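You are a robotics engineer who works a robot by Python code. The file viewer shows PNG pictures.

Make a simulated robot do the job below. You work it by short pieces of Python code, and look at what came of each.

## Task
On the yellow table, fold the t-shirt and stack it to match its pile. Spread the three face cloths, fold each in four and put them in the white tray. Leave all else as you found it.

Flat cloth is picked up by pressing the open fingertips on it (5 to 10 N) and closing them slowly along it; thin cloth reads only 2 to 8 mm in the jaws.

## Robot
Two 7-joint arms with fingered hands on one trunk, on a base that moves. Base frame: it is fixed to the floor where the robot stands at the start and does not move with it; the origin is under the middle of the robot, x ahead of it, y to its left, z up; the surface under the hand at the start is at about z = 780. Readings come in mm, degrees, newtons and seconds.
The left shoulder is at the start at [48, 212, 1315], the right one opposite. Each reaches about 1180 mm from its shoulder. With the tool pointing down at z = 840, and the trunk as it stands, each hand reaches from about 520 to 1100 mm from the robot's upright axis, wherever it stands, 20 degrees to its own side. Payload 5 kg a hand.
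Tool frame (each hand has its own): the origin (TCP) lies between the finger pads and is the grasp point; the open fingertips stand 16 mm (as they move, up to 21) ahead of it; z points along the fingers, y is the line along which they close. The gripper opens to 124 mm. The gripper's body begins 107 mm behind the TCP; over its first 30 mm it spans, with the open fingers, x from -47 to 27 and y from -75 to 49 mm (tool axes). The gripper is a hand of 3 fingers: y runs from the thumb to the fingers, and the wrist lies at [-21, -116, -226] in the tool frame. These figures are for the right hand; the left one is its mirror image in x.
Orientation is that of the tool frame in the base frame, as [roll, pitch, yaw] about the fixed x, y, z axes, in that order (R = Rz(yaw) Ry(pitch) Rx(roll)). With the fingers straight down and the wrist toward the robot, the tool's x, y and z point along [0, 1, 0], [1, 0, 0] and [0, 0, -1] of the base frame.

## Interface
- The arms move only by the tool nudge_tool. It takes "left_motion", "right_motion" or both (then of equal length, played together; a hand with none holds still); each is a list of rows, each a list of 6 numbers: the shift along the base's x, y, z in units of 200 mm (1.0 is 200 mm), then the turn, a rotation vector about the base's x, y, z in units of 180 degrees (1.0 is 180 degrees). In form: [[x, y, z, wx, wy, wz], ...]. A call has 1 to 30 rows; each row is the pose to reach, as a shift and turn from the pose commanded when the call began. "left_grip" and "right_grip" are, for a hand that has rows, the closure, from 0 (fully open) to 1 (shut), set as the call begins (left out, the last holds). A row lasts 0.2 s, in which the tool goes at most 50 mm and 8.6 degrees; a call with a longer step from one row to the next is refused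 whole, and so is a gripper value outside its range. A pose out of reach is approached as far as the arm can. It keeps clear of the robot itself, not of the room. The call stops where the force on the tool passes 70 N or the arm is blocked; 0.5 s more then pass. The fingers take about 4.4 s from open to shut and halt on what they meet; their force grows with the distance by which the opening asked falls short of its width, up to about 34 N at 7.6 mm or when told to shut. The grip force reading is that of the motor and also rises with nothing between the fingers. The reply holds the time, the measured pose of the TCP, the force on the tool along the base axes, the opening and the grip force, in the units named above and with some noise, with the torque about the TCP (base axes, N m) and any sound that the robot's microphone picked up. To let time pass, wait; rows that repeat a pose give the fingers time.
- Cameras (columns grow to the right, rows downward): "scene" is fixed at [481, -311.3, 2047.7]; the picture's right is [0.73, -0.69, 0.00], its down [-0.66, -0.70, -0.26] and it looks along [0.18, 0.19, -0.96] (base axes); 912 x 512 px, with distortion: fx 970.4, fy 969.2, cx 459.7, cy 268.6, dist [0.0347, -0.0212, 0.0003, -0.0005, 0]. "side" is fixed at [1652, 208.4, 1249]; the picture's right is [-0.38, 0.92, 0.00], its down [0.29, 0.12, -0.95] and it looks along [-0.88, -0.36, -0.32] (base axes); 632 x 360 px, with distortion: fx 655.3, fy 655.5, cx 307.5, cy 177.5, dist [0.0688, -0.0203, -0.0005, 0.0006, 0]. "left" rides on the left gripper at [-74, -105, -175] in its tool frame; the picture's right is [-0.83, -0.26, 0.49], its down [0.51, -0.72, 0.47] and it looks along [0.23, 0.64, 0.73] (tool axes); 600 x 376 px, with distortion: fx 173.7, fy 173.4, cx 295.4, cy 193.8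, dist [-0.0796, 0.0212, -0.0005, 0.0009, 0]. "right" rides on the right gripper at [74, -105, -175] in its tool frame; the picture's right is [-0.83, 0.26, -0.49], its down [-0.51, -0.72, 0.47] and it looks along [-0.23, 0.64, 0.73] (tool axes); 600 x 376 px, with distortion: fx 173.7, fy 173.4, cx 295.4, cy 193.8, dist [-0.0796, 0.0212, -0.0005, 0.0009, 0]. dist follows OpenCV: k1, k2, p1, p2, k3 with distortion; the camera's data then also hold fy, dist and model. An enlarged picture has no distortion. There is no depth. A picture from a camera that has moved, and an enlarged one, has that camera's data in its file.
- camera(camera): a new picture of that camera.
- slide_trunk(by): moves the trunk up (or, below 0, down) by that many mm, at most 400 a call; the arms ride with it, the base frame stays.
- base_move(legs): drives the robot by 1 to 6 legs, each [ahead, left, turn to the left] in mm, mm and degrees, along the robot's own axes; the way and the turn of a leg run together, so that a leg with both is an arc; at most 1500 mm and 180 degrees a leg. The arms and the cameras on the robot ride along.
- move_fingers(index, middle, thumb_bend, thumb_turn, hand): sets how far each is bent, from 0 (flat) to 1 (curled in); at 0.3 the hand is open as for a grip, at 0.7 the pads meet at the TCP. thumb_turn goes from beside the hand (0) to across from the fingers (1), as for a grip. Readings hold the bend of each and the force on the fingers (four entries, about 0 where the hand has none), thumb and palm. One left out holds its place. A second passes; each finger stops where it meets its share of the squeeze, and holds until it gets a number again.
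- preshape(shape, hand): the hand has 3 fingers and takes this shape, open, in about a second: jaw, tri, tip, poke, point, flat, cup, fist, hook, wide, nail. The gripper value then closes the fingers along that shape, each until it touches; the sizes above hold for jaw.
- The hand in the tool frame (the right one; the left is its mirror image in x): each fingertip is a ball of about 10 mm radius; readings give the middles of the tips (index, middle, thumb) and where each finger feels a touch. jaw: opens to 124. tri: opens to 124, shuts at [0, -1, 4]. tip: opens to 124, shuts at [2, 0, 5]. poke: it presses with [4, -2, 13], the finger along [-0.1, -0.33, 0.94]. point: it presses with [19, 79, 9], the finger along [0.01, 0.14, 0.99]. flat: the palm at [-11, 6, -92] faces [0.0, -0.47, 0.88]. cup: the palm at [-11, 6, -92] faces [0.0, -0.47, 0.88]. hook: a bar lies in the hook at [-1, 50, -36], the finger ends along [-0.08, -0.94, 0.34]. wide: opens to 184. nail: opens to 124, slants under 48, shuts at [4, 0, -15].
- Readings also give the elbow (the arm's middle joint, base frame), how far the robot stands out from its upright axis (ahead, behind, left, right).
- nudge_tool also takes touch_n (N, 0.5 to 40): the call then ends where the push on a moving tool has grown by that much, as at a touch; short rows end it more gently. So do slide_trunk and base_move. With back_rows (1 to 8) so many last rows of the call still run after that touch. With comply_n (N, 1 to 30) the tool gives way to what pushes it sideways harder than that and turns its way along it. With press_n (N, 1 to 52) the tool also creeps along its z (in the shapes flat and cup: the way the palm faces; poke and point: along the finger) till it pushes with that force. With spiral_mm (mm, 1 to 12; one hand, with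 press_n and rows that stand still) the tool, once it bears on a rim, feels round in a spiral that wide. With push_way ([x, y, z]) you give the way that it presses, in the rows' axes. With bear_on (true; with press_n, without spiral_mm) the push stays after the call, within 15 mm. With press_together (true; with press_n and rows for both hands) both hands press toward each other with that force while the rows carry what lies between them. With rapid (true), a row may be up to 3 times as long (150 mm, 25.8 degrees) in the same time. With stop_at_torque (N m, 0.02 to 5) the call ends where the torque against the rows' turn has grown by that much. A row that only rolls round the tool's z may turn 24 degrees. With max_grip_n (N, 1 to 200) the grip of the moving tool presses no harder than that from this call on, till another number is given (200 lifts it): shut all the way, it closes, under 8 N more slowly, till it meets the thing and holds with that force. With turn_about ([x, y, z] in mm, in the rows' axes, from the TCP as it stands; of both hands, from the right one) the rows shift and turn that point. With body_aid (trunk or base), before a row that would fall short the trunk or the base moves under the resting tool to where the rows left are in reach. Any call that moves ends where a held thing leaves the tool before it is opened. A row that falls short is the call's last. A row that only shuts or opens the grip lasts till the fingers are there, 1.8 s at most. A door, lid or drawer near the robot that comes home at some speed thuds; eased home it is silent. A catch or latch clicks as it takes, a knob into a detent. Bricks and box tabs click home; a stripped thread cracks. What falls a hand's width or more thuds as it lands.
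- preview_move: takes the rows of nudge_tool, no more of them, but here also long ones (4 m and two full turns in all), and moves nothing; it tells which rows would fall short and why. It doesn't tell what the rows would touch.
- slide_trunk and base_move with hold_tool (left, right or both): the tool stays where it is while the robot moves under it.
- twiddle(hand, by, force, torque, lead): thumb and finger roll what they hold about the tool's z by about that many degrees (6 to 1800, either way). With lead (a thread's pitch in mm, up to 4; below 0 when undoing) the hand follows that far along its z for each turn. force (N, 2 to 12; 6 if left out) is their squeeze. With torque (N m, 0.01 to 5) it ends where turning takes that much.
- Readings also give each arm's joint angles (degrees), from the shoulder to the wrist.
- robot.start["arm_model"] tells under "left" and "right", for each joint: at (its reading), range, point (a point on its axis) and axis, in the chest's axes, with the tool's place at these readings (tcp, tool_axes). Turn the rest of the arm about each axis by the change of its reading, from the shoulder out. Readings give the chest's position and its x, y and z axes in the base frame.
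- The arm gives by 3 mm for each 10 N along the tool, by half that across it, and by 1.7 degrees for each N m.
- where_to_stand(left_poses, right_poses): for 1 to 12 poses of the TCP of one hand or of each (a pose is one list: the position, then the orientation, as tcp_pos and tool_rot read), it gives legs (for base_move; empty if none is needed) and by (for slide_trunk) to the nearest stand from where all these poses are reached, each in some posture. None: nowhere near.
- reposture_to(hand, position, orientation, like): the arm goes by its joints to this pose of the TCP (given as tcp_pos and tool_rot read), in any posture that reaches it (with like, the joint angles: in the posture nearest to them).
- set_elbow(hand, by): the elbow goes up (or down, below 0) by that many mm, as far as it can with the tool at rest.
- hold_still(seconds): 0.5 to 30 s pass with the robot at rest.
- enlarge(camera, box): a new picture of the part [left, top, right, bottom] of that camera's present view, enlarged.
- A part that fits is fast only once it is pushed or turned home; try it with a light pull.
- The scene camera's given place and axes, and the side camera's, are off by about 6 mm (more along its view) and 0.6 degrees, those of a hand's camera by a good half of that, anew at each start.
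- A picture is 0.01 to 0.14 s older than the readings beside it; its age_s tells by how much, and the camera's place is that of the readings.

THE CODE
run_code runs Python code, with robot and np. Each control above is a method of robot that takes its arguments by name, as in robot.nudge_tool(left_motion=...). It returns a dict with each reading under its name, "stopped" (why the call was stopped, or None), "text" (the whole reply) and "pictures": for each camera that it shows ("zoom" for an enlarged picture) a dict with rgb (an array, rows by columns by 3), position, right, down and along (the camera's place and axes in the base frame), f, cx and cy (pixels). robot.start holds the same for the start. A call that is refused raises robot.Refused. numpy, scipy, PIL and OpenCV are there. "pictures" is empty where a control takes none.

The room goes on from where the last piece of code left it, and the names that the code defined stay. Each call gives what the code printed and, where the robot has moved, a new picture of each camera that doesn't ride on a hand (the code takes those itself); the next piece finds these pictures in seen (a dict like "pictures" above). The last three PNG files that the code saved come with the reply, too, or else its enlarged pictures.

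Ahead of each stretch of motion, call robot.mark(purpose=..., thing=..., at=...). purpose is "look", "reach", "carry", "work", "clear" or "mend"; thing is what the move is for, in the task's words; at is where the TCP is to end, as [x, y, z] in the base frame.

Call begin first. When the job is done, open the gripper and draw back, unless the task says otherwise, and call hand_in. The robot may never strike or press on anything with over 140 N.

Request:
begin()

```text
The code runs in /workdir/runs/start0.
clock: 0.0
left_tcp_pos: [740.1, 147.3, 943.9]
left_tool_rot: [179.9, 0.1, 90.3]
left_force: [0.0, 0.0, 0.0]
left_moment: [0.0, 0.0, 0.0]
left_finger_gap: 123.6
left_gripper_force: 0.0
left_shape: jaw
left_bend: [0.3, 0.3, 0.3, 0.97]
left_finger forces: [0.0, 0.0, 0.0, 0.0, 0.0, 0.1]
left_fingertips: [[-9.0, 70.7, 3.9], [16.1, 71.9, 4.5], [-0.7, -72.0, 1.7]]
left_joint angles: [50.4, 23.4, -26.4, 108.7, 17.8, -92.3, 31.3]
left_elbow: [305.9, 386.9, 951.0]
right_tcp_pos: [585.1, -460.4, 1016.6]
right_tool_rot: [-179.9, -0.2, 90.2]
right_force: [0.0, 0.0, 0.0]
right_moment: [0.0, 0.0, 0.0]
right_finger_gap: 123.6
right_gripper_force: 0.0
right_shape: jaw
right_bend: [0.3, 0.3, 0.3, 0.97]
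right_finger forces: [0.0, 0.1, 0.0, 0.0, 0.0, 0.0]
right_fingertips: [[8.8, 70.9, 3.6], [-16.6, 72.0, 5.1], [0.0, -71.8, 1.3]]
right_joint angles: [10.9, 87.1, 0.4, 122.5, 60.2, -54.6, 40.8]
right_elbow: [80.0, -690.0, 1286.1]
trunk travel left (down, up): [-502.0, 62.0]
robot x, y, heading: [2.0, 1.8, 0.1]
stands out: [830.0, 260.0, 480.0, 770.0]
chest position: [29.5, -0.0, 1322.0]
chest axes: [[0.9441, 0.0, -0.3298], [0.0, 1.0, 0.0], [0.3298, 0.0, 0.9441]]
at 0 s; pictures: scene, side
```

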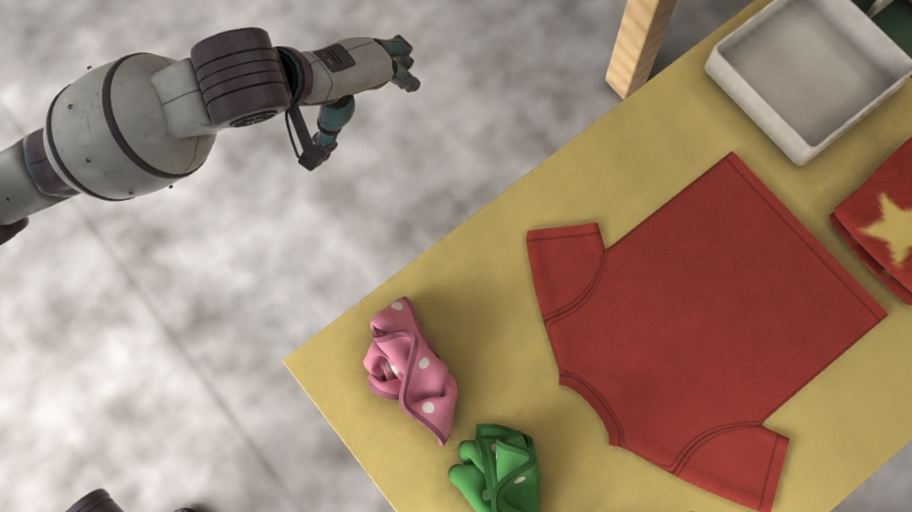

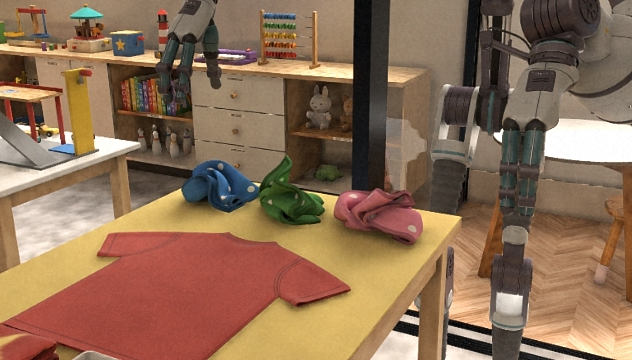

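```python
import cv2, json
from PIL import Image
print(robot.start.keys())
for k,v in robot.start['pictures'].items():
    print(k,{kk:(vv if kk!='rgb' else vv.shape) for kk,vv in v.items()})
def save(name,rgb,scale=1):
    im=Image.fromarray(np.asarray(rgb).astype(np.uint8))
    if scale!=1: im=im.resize((int(im.width*scale),int(im.height*scale)),Image.LANCZOS)
    im.save(name)
P={}
for c in ['scene','side','left','right']:
    r=robot.camera(camera=c)
    P[c]=r['pictures'][c]
    print(c,{kk:(vv if kk!='rgb' else vv.shape) for kk,vv in P[c].items()})
save('l.png',P['left']['rgb'],2);save('r.png',P['right']['rgb'],2);save('s.png',P['scene']['rgb'],2)
print(json.dumps(robot.start['arm_model']))
```

```text
dict_keys(['stopped', 'text', 'clock', 'left_tcp_pos', 'left_tool_rot', 'left_force', 'left_moment', 'left_finger_gap', 'left_gripper_force', 'left_shape', 'left_bend', 'left_finger forces', 'left_fingertips', 'left_joint angles', 'left_elbow', 'right_tcp_pos', 'right_tool_rot', 'right_force', 'right_moment', 'right_finger_gap', 'right_gripper_force', 'right_shape', 'right_bend', 'right_finger forces', 'right_fingertips', 'right_joint angles', 'right_elbow', 'trunk travel left (down, up)', 'robot x, y, heading', 'stands out', 'chest position', 'chest axes', 'pictures', 'arm_model'])
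scene {'position': array([ 481. , -311.3, 2047.7]), 'right': array([ 0.7271, -0.6865,  0.    ]), 'down': array([-0.6621, -0.7012, -0.2644]), 'along': array([ 0.1815,  0.1922, -0.9644]), 'f': 970.4, 'cx': 459.7, 'cy': 268.6, 'fy': 969.2, 'dist': array([ 0.0347, -0.0212,  0.0003, -0.0005,  0.    ]), 'model': 'radial', 'age_s': 0.094, 'rgb': (512, 912, 3)}
right {'position': array([ 480. , -387.8, 1191.1]), 'right': array([ 0.266 , -0.8299,  0.4904]), 'down': array([-0.7197, -0.5094, -0.4718]), 'along': array([ 0.6414, -0.2275, -0.7328]), 'f': 173.7, 'cx': 295.4, 'cy': 193.8, 'fy': 173.4, 'dist': array([-0.0796,  0.0212, -0.0005,  0.0009,  0.    ]), 'model': 'radial', 'age_s': 0.043, 'rgb': (376, 600, 3)}
left {'position': array([ 636.7,   74. , 1119.3]), 'right': array([-0.2557, -0.8329, -0.4908]), 'down': array([-0.7232,  0.5017, -0.4747]), 'along': array([ 0.6417,  0.2335, -0.7306]), 'f': 173.7, 'cx': 295.4, 'cy': 193.8, 'fy': 173.4, 'dist': array([-0.0796,  0.0212, -0.0005,  0.0009,  0.    ]), 'model': 'radial', 'age_s': 0.041, 'rgb': (376, 600, 3)}
side {'position': array([1652. ,  208.4, 1249. ]), 'right': array([-0.3828,  0.9238,  0.    ]), 'down': array([ 0.293 ,  0.1214, -0.9484]), 'along': array([-0.8761, -0.363 , -0.3172]), 'f': 655.3, 'cx': 307.5, 'cy': 177.5, 'fy': 655.5, 'dist': array([ 0.0688, -0.0203, -0.0005,  0.0006,  0.    ]), 'model': 'radial', 'age_s': 0.121, 'rgb': (360, 632, 3)}
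scene {'position': array([ 481. , -311.3, 2047.7]), 'right': array([ 0.7271, -0.6865,  0.    ]), 'down': array([-0.6621, -0.7012, -0.2644]), 'along': array([ 0.1815,  0.1922, -0.9644]), 'f': 970.4, 'cx': 459.7, 'cy': 268.6, 'fy': 969.2, 'dist': array([ 0.0347, -0.0212,  0.0003, -0.0005,  0.    ]), 'model': 'radial', 'age_s': 0.094, 'rgb': (512, 912, 3)}
side {'position': array([1652. ,  208.4, 1249. ]), 'right': array([-0.3828,  0.9238,  0.    ]), 'down': array([ 0.293 ,  0.1214, -0.9484]), 'along': array([-0.8761, -0.363 , -0.3172]), 'f': 655.3, 'cx': 307.5, 'cy': 177.5, 'fy': 655.5, 'dist': array([ 0.0688, -0.0203, -0.0005,  0.0006,  0.    ]), 'model': 'radial', 'age_s': 0.121, 'rgb': (360, 632, 3)}
left {'position': array([ 636.7,   74. , 1119.3]), 'right': array([-0.2557, -0.8329, -0.4908]), 'down': array([-0.7232,  0.5017, -0.4747]), 'along': array([ 0.6417,  0.2335, -0.7306]), 'f': 173.7, 'cx': 295.4, 'cy': 193.8, 'fy': 173.4, 'dist': array([-0.0796,  0.0212, -0.0005,  0.0009,  0.    ]), 'model': 'radial', 'age_s': 0.041, 'rgb': (376, 600, 3)}
right {'position': array([ 480. , -387.8, 1191.1]), 'right': array([ 0.266 , -0.8299,  0.4904]), 'down': array([-0.7197, -0.5094, -0.4718]), 'along': array([ 0.6414, -0.2275, -0.7328]), 'f': 173.7, 'cx': 295.4, 'cy': 193.8, 'fy': 173.4, 'dist': array([-0.0796,  0.0212, -0.0005,  0.0009,  0.    ]), 'model': 'radial', 'age_s': 0.043, 'rgb': (376, 600, 3)}
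{"left": {"at": [50.4, 23.38, -26.43, 108.72, 17.83, -92.27, 31.27], "range": [[-66.0, 170.0], [-23.0, 147.0], [-147.0, 147.0], [2.0, 144.0], [-164.0, 164.0], [-115.0, 115.0], [-172.0, 172.0]], "point": [[20.0, 127.9, 0.0], [20.0, 211.7, 0.0], [121.5, 268.7, -84.0], [383.7, 386.9, -259.2], [478.5, 323.0, -168.6], [611.3, 168.5, 52.0], [657.1, 168.6, 21.5]], "axis": [[0.0, -1.0, 0.0], [0.6374, 0.0, 0.7705], [-0.7073, -0.3968, 0.5851], [-0.0099, -0.822, -0.5695], [-0.4425, 0.5143, -0.7346], [-0.284, -0.8574, -0.4292], [-0.8324, -0.0016, 0.5542]], "slides": [false, false, false, false, false, false, false], "tcp": [795.4, 147.4, -122.3], "tool_axes": [[-0.0042, 1.0, -0.0033], [0.9435, 0.005, 0.3313], [0.3313, -0.0017, -0.9435]]}, "right": {"at": [10.89, 87.11, 0.38, 122.49, 60.23, -54.65, 40.77], "range": [[-66.0, 170.0], [-23.0, 147.0], [-147.0, 147.0], [2.0, 144.0], [-164.0, 164.0], [-115.0, 115.0], [-172.0, 172.0]], "point": [[20.0, -128.0, 0.0], [20.0, -211.7, 0.0], [21.4, -355.1, -7.1], [59.8, -689.5, -16.7], [195.1, -644.0, 12.6], [442.0, -483.0, 70.2], [487.7, -482.7, 39.5]], "axis": [[0.0, -1.0, 0.0], [-0.982, 0.0, -0.1889], [0.0095, -0.9987, -0.0495], [-0.1953, -0.0505, 0.9794], [0.822, 0.5363, 0.1915], [0.3674, -0.7564, 0.5412], [0.8305, 0.0048, -0.557]], "slides": [false, false, false, false, false, false, false], "tcp": [625.2, -460.5, -104.8], "tool_axes": [[-0.0048, 1.0, 0.0015], [0.9446, 0.0041, 0.3281], [0.3281, 0.003, -0.9447]]}}
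at 0 s; pictures: l.png, r.png, s.png
```

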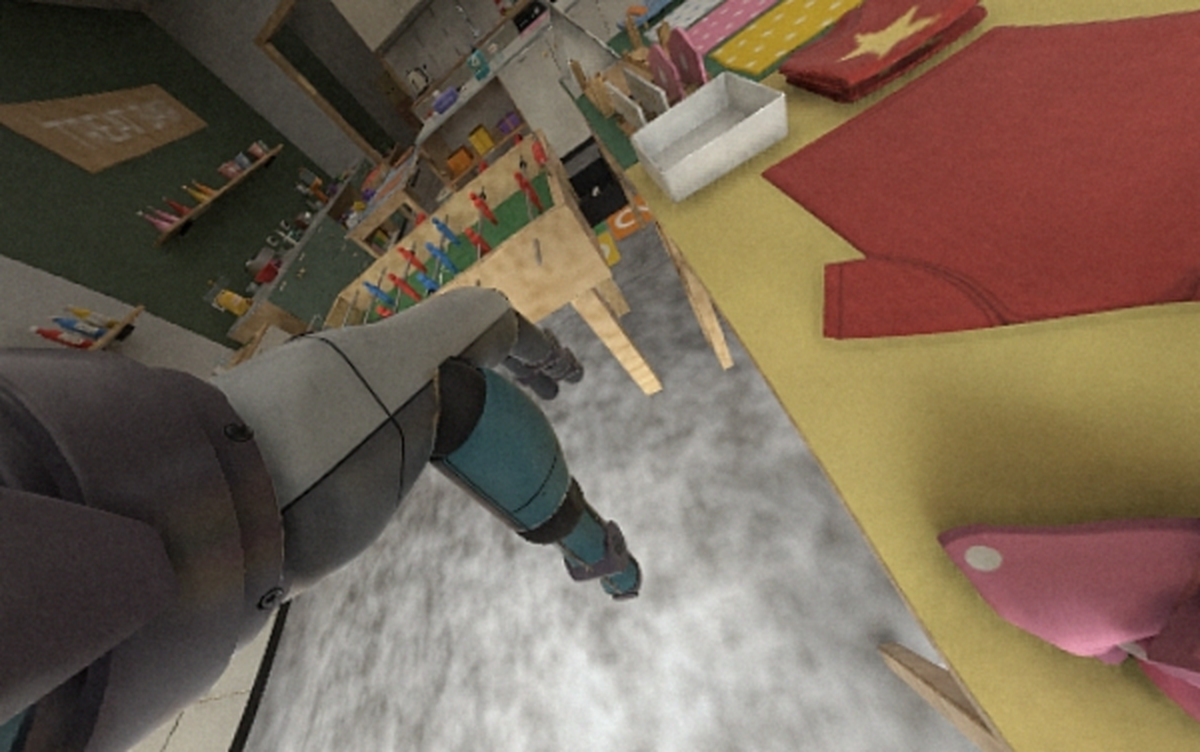

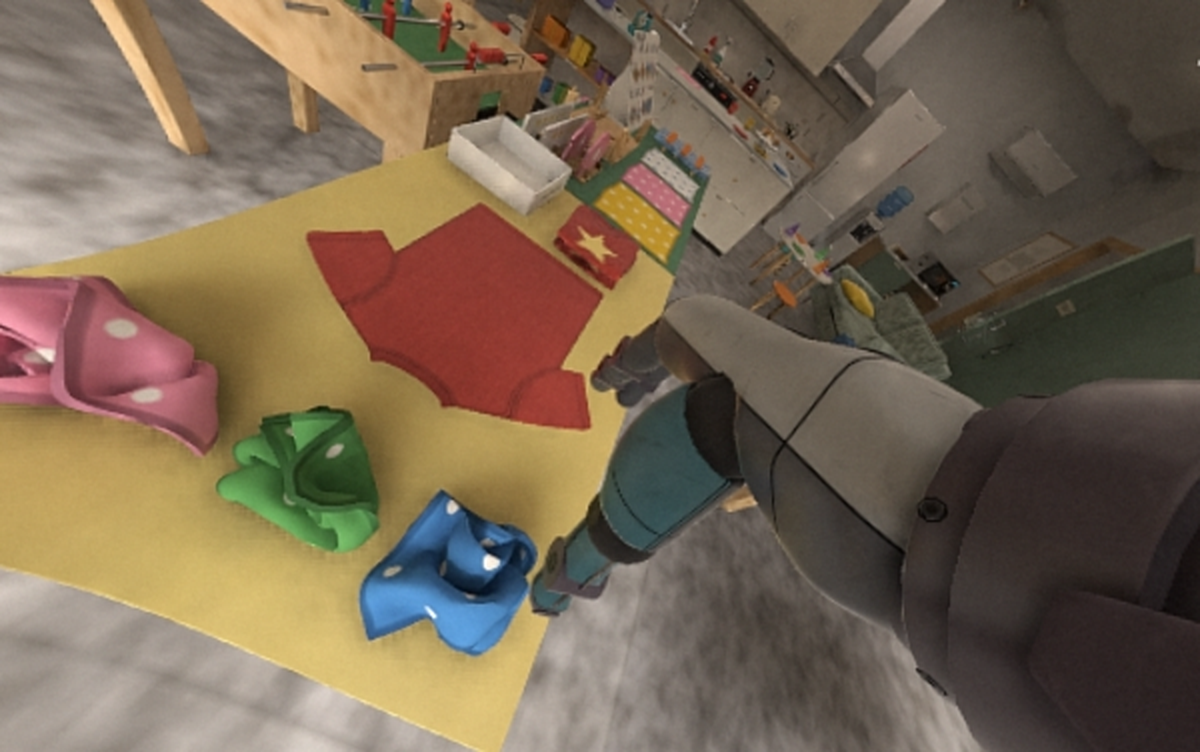

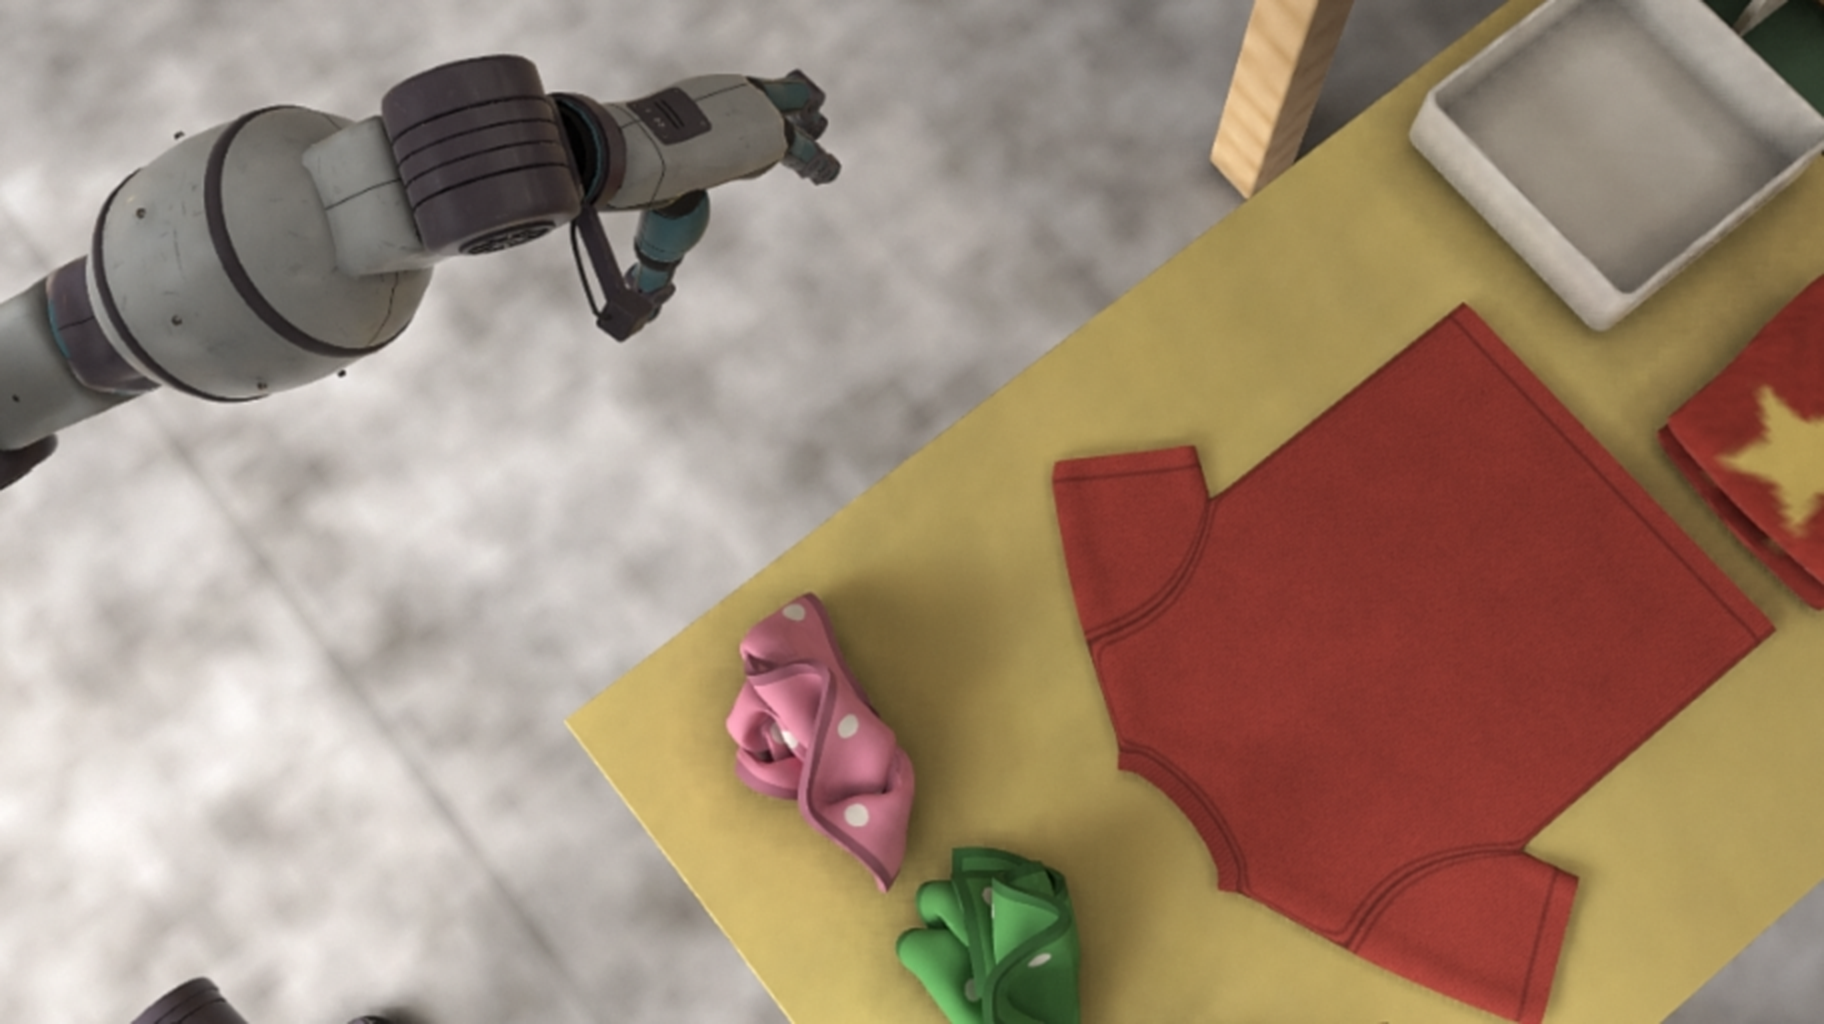

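```python
def K_of(p): return np.array([[p['f'],0,p['cx']],[0,p.get('fy',p['f']),p['cy']],[0,0,1.]])
def D_of(p): return np.array(p.get('dist',np.zeros(5)),float) if p.get('dist',None) is not None else np.zeros(5)
def R_of(p): return np.array([p['right'],p['down'],p['along']],float)
def ray(p,uv):
    uv=np.array(uv,float).reshape(-1,1,2)
    n=cv2.undistortPointsIter(uv,K_of(p),D_of(p),None,None,(cv2.TERM_CRITERIA_COUNT|cv2.TERM_CRITERIA_EPS,100,1e-9)).reshape(-1,2)
    d=np.c_[n,np.ones(len(n))]@R_of(p)
    return d/np.linalg.norm(d,axis=1,keepdims=True)
def onz(p,uv,z=780):
    d=ray(p,uv);o=np.array(p['position'],float)
    return (o+d*((z-o[2])/d[:,2:3])).squeeze()
def proj(p,X):
    X=np.array(X,float).reshape(-1,3)
    c=(X-np.array(p['position']))@R_of(p).T
    x=c[:,0]/c[:,2];y=c[:,1]/c[:,2];k=D_of(p);r2=x*x+y*y
    f=1+k[0]*r2+k[1]*r2**2+k[4]*r2**3
    xd=x*f+2*k[2]*x*y+k[3]*(r2+2*x*x);yd=y*f+k[2]*(r2+2*y*y)+2*k[3]*x*y
    K=K_of(p);uv=np.c_[K[0,0]*xd+K[0,2],K[1,1]*yd+K[1,2]]
    uv[(c[:,2]<=1)|(r2>(5 if p['f']<200 else 0.8))]=-1e4
    return uv.squeeze()
def tri(*obs):
    A=np.zeros((3,3));b=np.zeros(3);L=[]
    for p,uv in obs:
        d=ray(p,uv)[0];o=np.array(p['position'],float);M=np.eye(3)-np.outer(d,d);A+=M;b+=M@o;L.append((o,M))
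    X=np.linalg.solve(A,b)
    return X.round(1),[round(float(np.linalg.norm(M@(X-o))),1) for o,M in L]
def ortho(p,x0,x1,y0,y1,z=780,s=1.0,grid=50,name=None):
    # picture: up = +x, left = +y
    W=int((y1-y0)*s);H=int((x1-x0)*s)
    yy,xx=np.meshgrid(y1-np.arange(W)/s,x1-np.arange(H)/s)
    uv=proj(p,np.c_[xx.ravel(),yy.ravel(),np.full(xx.size,z)]).reshape(H,W,2).astype(np.float32)
    im=cv2.remap(np.ascontiguousarray(p['rgb']).astype(np.uint8),uv[...,0],uv[...,1],cv2.INTER_CUBIC)
    if grid:
        ov=im.copy()
        for x in range(int(np.ceil(x0/grid)*grid),int(x1)+1,grid):
            v=int((x1-x)*s);cv2.line(ov,(0,v),(W,v),(255,255,255),1)
        for y in range(int(np.ceil(y0/grid)*grid),int(y1)+1,grid):
            u=int((y1-y)*s);cv2.line(ov,(u,0),(u,H),(255,255,255),1)
        im=cv2.addWeighted(im,0.75,ov,0.25,0)
        for x in range(int(np.ceil(x0/grid)*grid),int(x1)+1,grid):
            cv2.putText(im,str(x),(2,int((x1-x)*s)-2),0,0.4,(0,255,255),1)
        for y in range(int(np.ceil(y0/grid)*grid),int(y1)+1,grid):
            cv2.putText(im,str(y),(int((y1-y)*s)+2,12),0,0.4,(0,255,255),1)
    if name: save(name,im)
    return im
sc,sd,L0,R0=P['scene'],P['side'],P['left'],P['right']
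print('table corner',tri((sc,(283,360)),(sd,(461,216))))
print('sleeve L tip',tri((sc,(527,231)),(sd,(350,290)),(L0,(412,169)),(R0,(153.5,116))))
print('sleeve R tip',tri((sc,(789,438)),(sd,(97,256)),(R0,(292,186.5))))
print('hem L',tri((sc,(732,152)),(L0,(381,87.5)),(R0,(240,101.5))))
print('hem R',tri((sc,(887,315)),(L0,(497,14)),(R0,(301,147))))
ortho(sc,350,1450,-900,200,name='o1.png');ortho(R0,350,1450,-900,200,name='o2.png');ortho(L0,350,1450,-900,200,name='o3.png')
```

```text
table corner (array([461.8,  21.7, 777.6]), [10.7, 10.7])
sleeve L tip (array([821.3, -70. , 779.9]), [13.1, 2.5, 8.5, 11.5])
sleeve R tip (array([ 866.3, -503.2,  777.2]), [13.0, 6.6, 6.8])
hem L (array([1112.3, -183.8,  777.6]), [12.9, 8.6, 13.4])
hem R (array([1094.6, -483.2,  774.3]), [13.3, 11.1, 14.9])
at 0 s; pictures: o1.png, o2.png, o3.png
```

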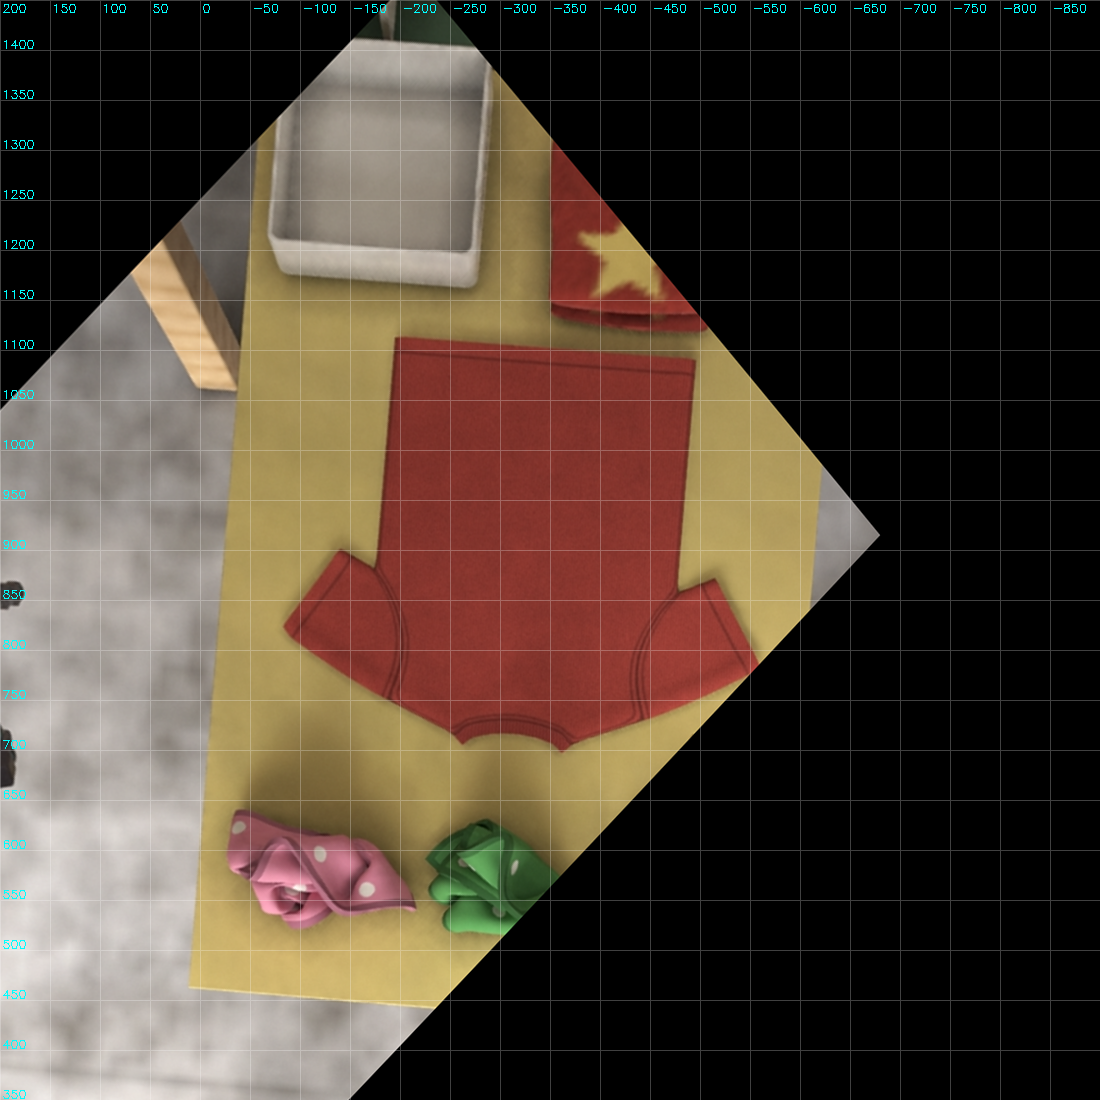

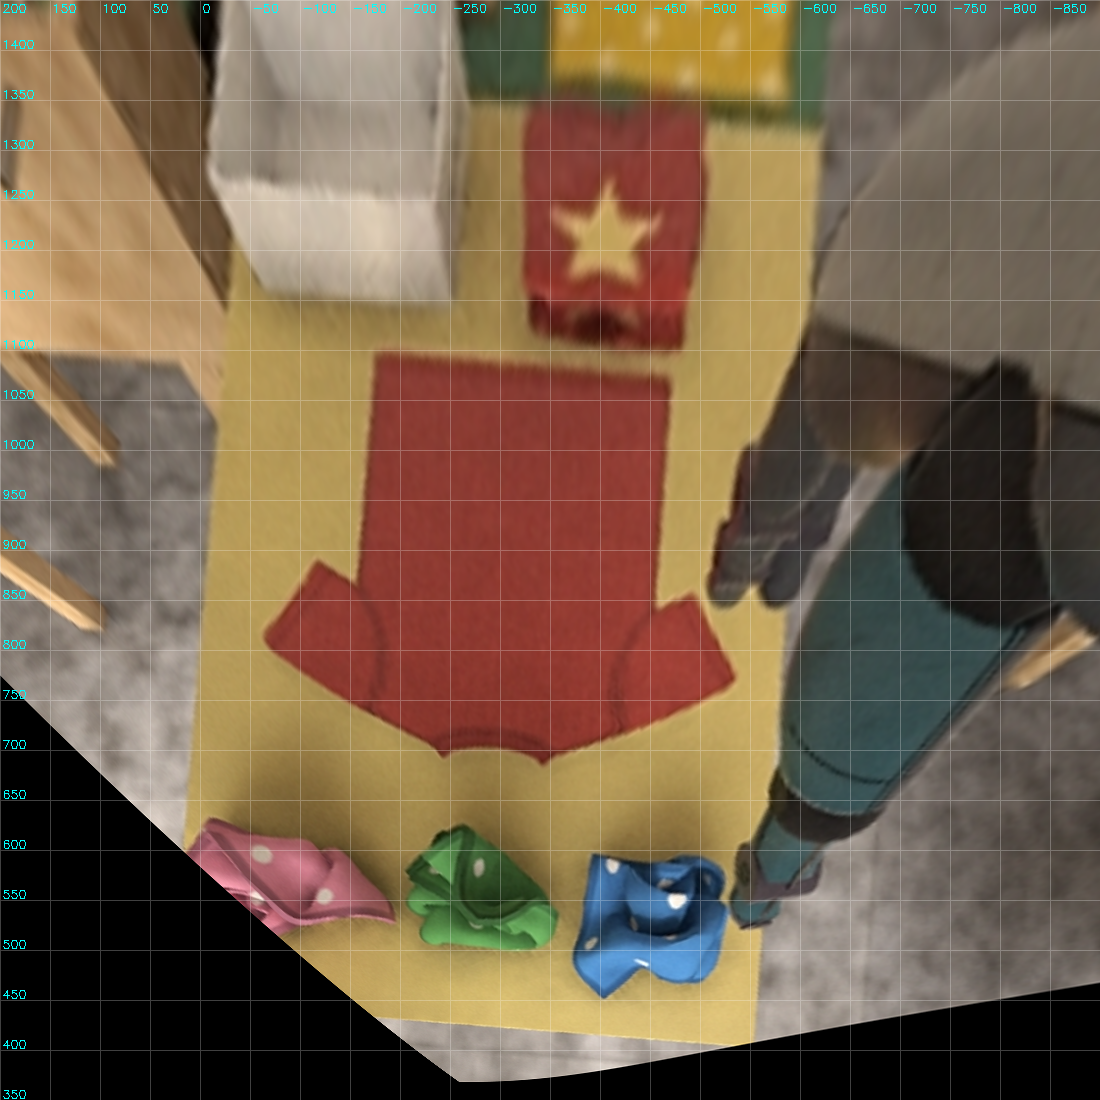

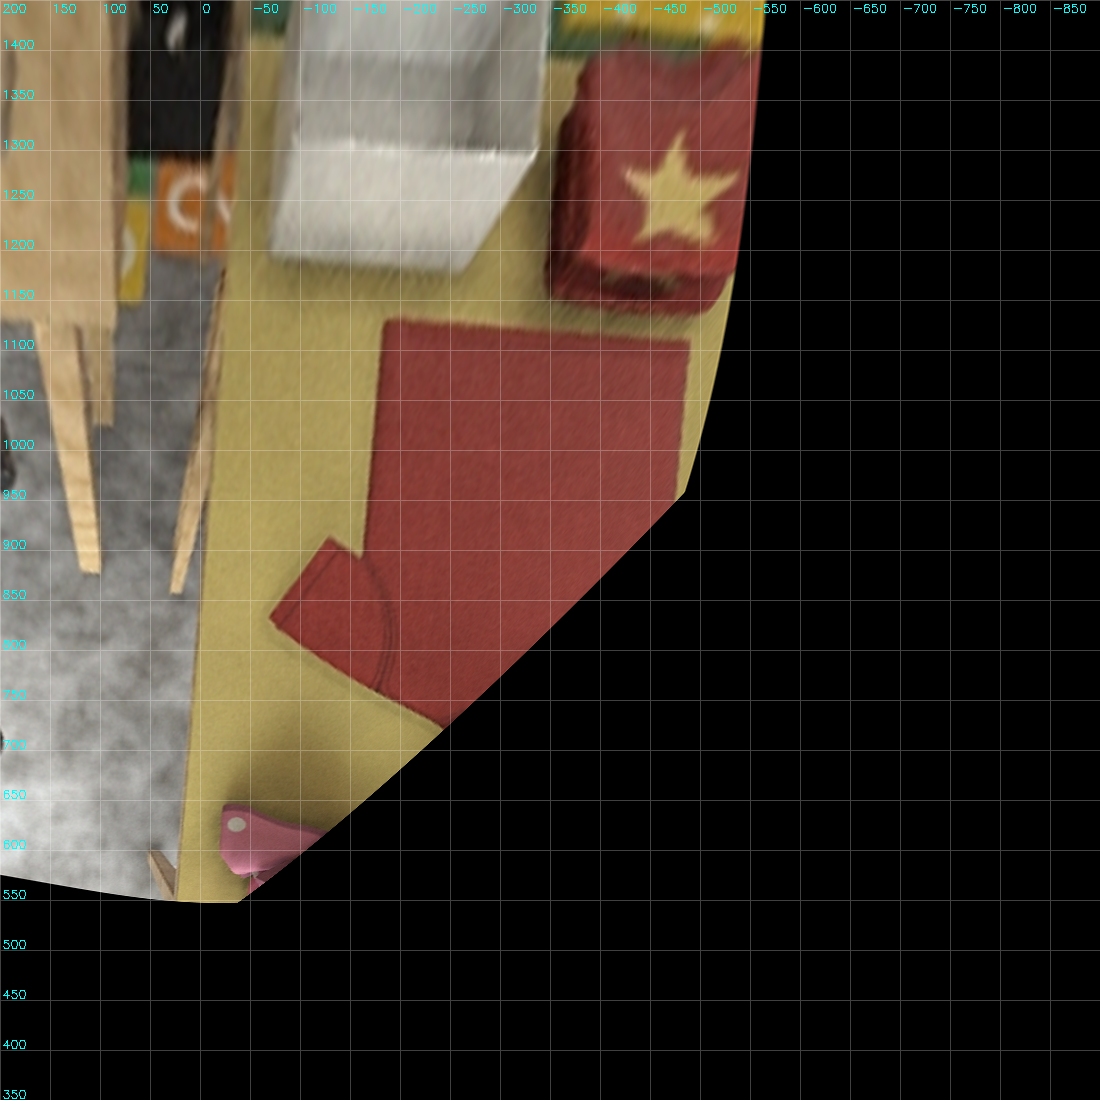

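```python
r=robot.enlarge(camera='scene',box=[790,120,912,320]);save('z1.png',r['pictures']['zoom']['rgb']);print(r['pictures']['zoom']['rgb'].shape, {k:v for k,v in r['pictures']['zoom'].items() if k!='rgb'})
r=robot.enlarge(camera='left',box=[370,0,510,70]);save('z2.png',r['pictures']['zoom']['rgb'])
r=robot.enlarge(camera='right',box=[255,85,345,155]);save('z3.png',r['pictures']['zoom']['rgb'])
```

```text
(514, 912, 3) {'position': array([ 481. , -311.3, 2047.7]), 'right': array([ 0.7271, -0.6865,  0.    ]), 'down': array([-0.6621, -0.7012, -0.2644]), 'along': array([ 0.1815,  0.1922, -0.9644]), 'f': 2500.1, 'cx': -324.7, 'cy': 381.8, 'age_s': 0.094}
at 0 s; pictures: z1.png, z2.png, z3.png
```

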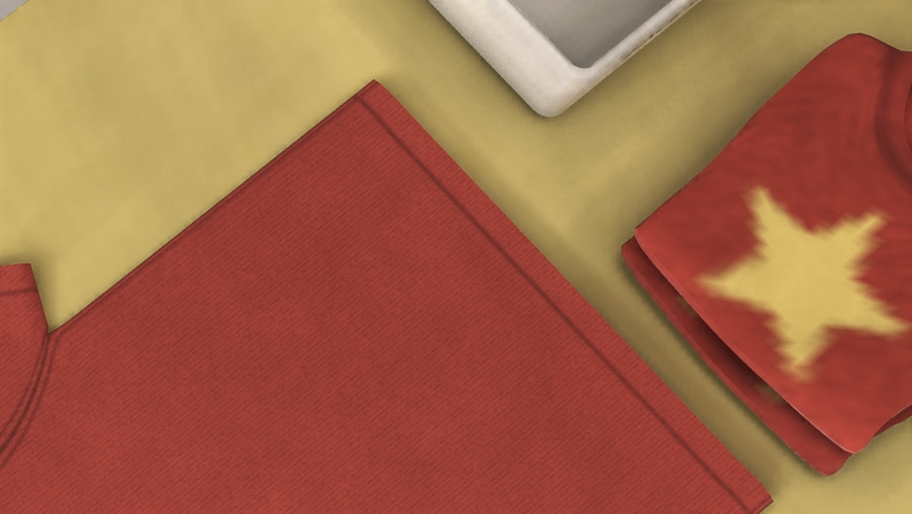

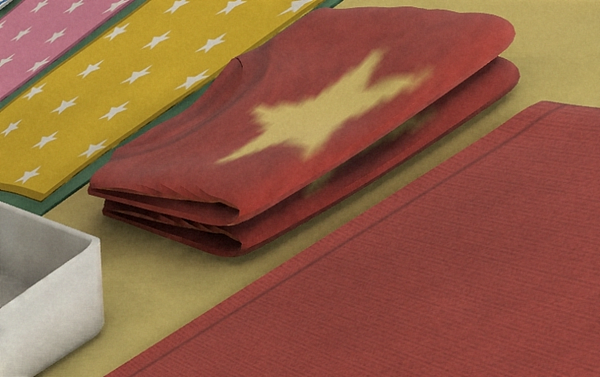

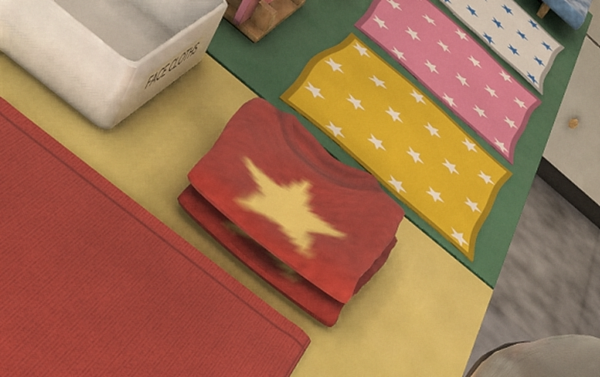

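```python
save('z1.png',sd['rgb'],2.5)
r=robot.enlarge(camera='right',box=[250,40,520,260]);save('z2.png',r['pictures']['zoom']['rgb'],2)
r=robot.enlarge(camera='right',box=[0,180,420,376]);save('z3.png',r['pictures']['zoom']['rgb'],2)
print(proj(sd,[[0,0,0],[0,0,400],[0,0,800],[0,0,1200],[740,147,944],[585,-460,1016]]))
```

```text
[[459.47857193 410.70168244]
 [469.32447861 286.32535286]
 [481.5132812  144.43692127]
 [497.1486267  -22.11052396]
 [517.74403531 187.96025113]
 [197.71660184  86.6834559 ]]
at 0 s; pictures: z1.png, z2.png, z3.png
```

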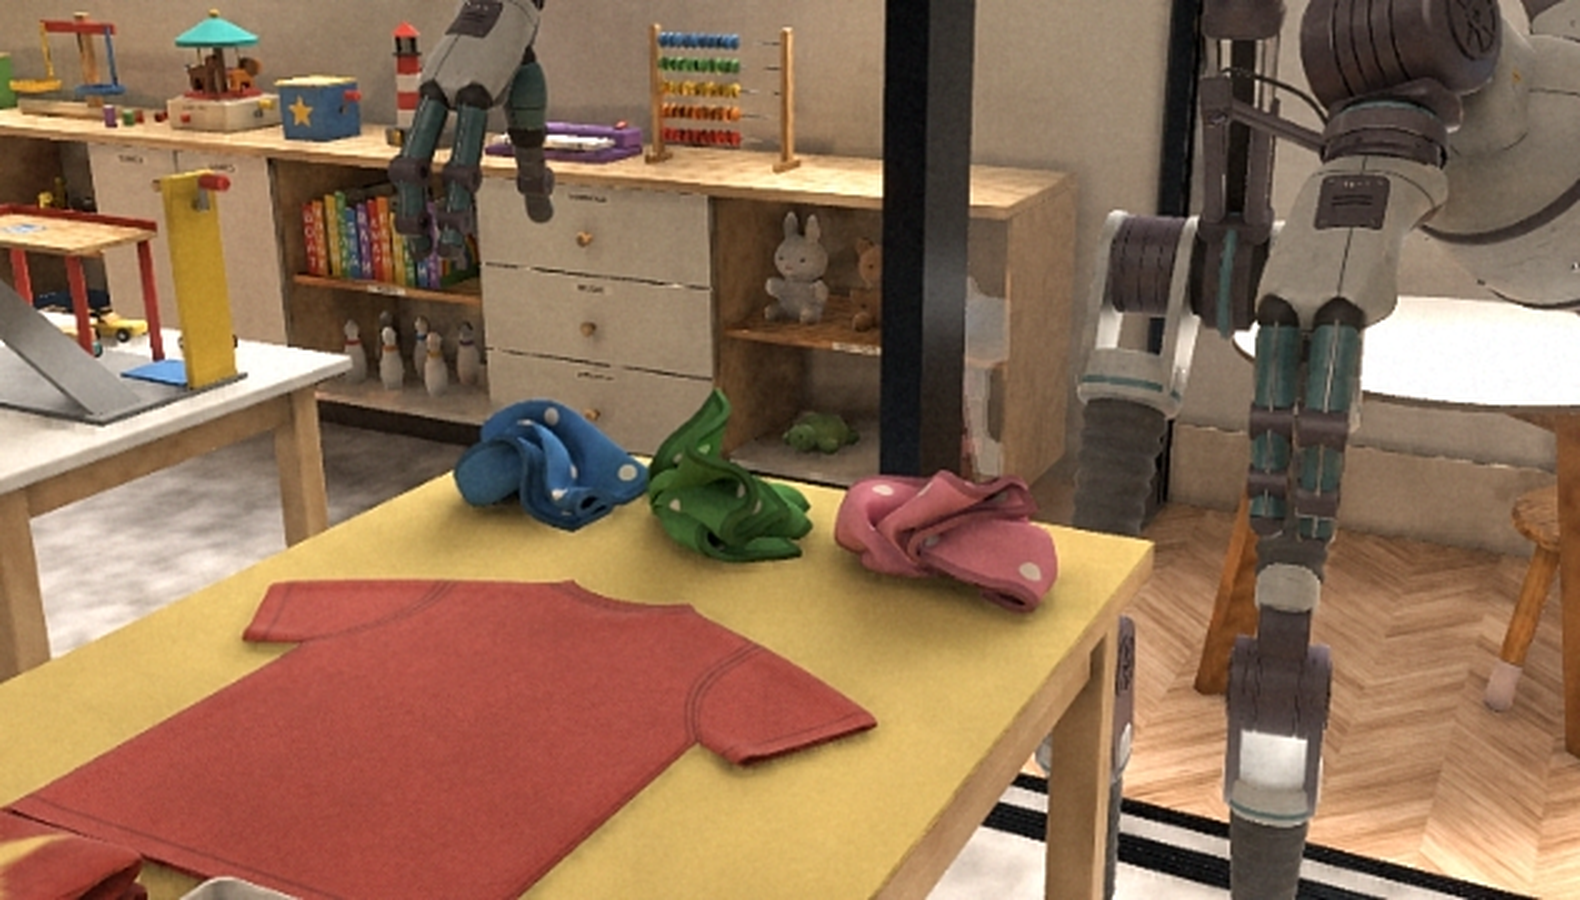

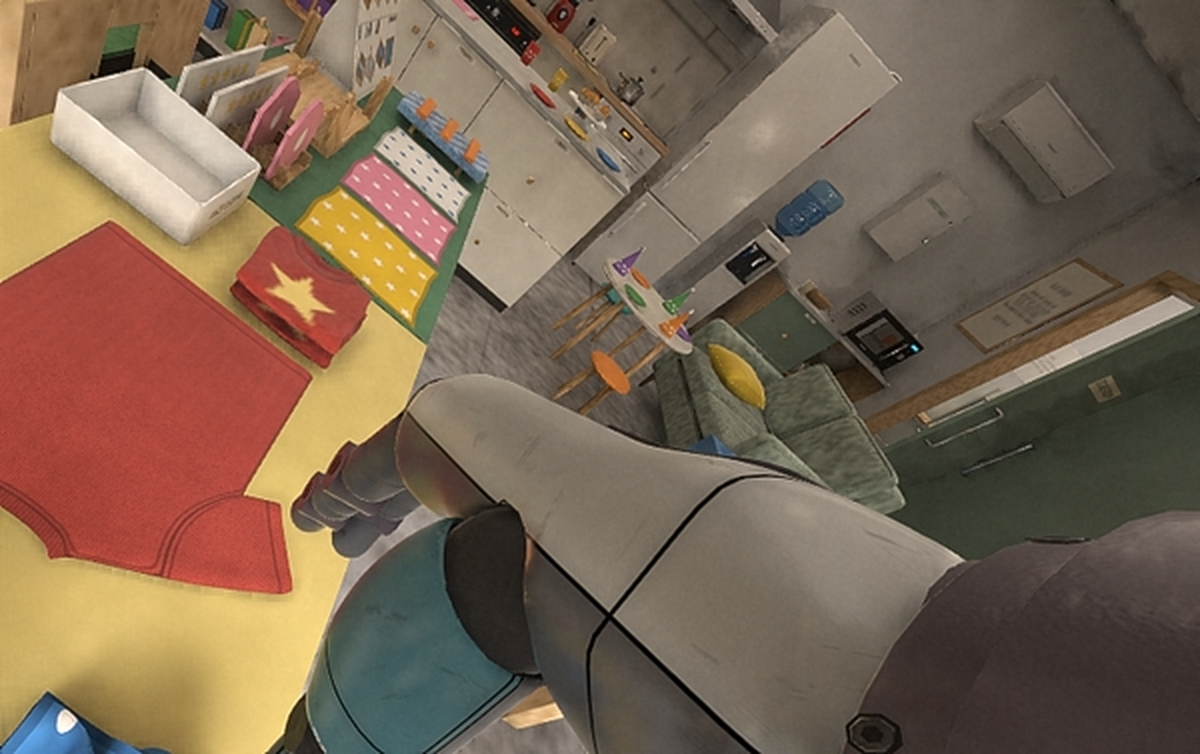

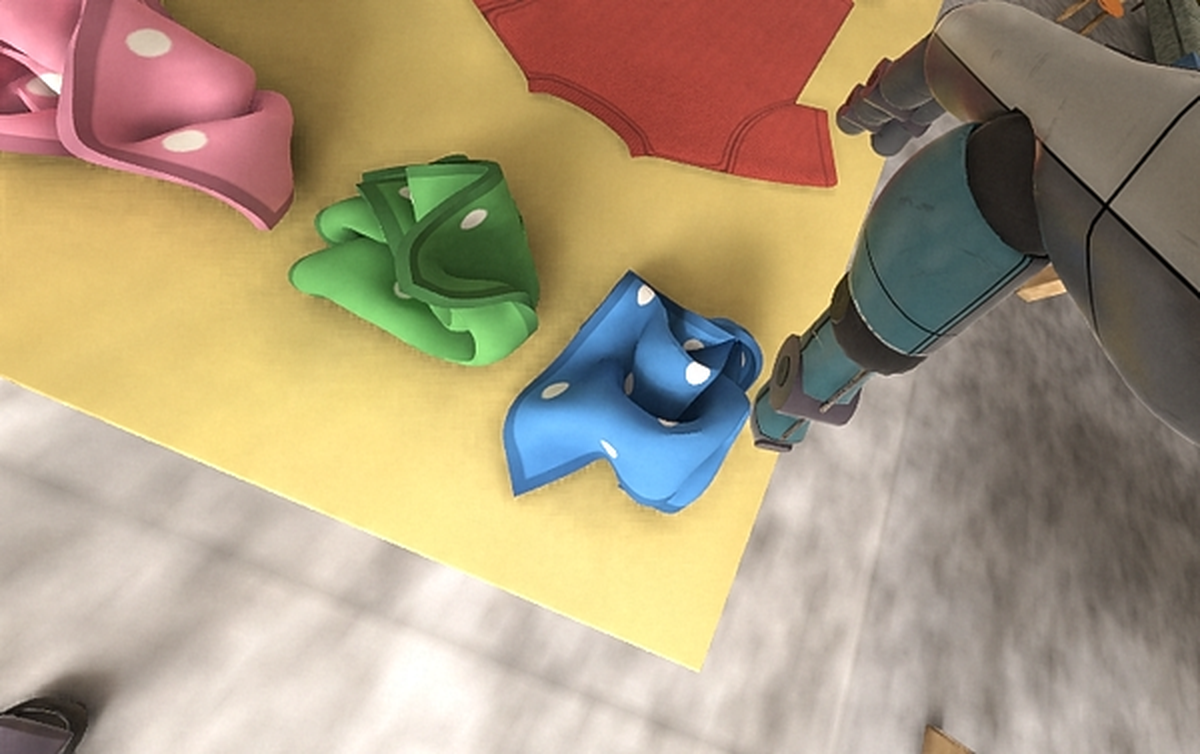

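```python
np.set_printoptions(suppress=True,precision=1)
print('white legs',onz(R0,(370,247),0),onz(R0,(468,341),0))
print('white table corner', [onz(sd,(140,143),z) for z in (600,700,780)], [onz(sd,(0,193),z) for z in (600,700,780)])
print('foos leg',onz(sc,(624,98),0),onz(L0,(326,196),0),onz(R0,(96,76),0),onz(R0,(152,65),0))
print('foos corner',tri((L0,(305,141)),(R0,(193,71))))
print('foos rods',tri((L0,(270,131)),(R0,(182,34))))
ortho(L0,200,2600,-800,1600,z=0,s=0.4,grid=200,name='o1.png')
ortho(R0,-200,2600,-1800,1000,z=0,s=0.4,grid=200,name='o2.png')
for pose in ([1220,-410,850,180,0,90],[1260,-160,850,180,0,90],[1100,-480,790,180,0,90]):
    print(pose,robot.where_to_stand(right_poses=[pose])['text'])
print(robot.where_to_stand(left_poses=[[1260,-160,850,180,0,90],[1200,-350,850,180,0,90]],right_poses=[[1200,-480,850,180,0,90],[750,-440,790,180,0,90]])['text'])
```

```text
white legs [ 1432.5 -1731.4     0. ] [  974.6 -3331.5     0. ]
white table corner [array([ -274.2, -1258.1,   600. ]), array([   22.6, -1032.1,   700. ]), array([ 260.1, -851.4,  780. ])] [array([  329.1, -1298.4,   600. ]), array([  532.9, -1066.2,   700. ]), array([ 696. , -880.5,  780. ])]
foos leg [1419.6  133.5    0. ] [1435.2  200.3    0. ] [1482.3 1020.4    0. ] [1952.5  992.7    0. ]
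foos corner (array([1211.6,   96.9,  700.8]), [3.3, 3.3])
foos rods (array([1264.8,  189.6,  789.2]), [7.4, 7.4])
[1220, -410, 850, 180, 0, 90] legs: [[225.0, -225.0, 0.0], [0.0, 0.0, 15.0]]
by: -200.0
[1260, -160, 850, 180, 0, 90] legs: [[450.0, 300.0, 0.0]]
by: 0.0
[1100, -480, 790, 180, 0, 90] legs: [[150.0, -150.0, 0.0]]
by: -300.0
legs: [[825.0, 150.0, 0.0], [0.0, 0.0, -15.0]]
by: 0.0
at 0 s; pictures: scene, side, o1.png, o2.png
```

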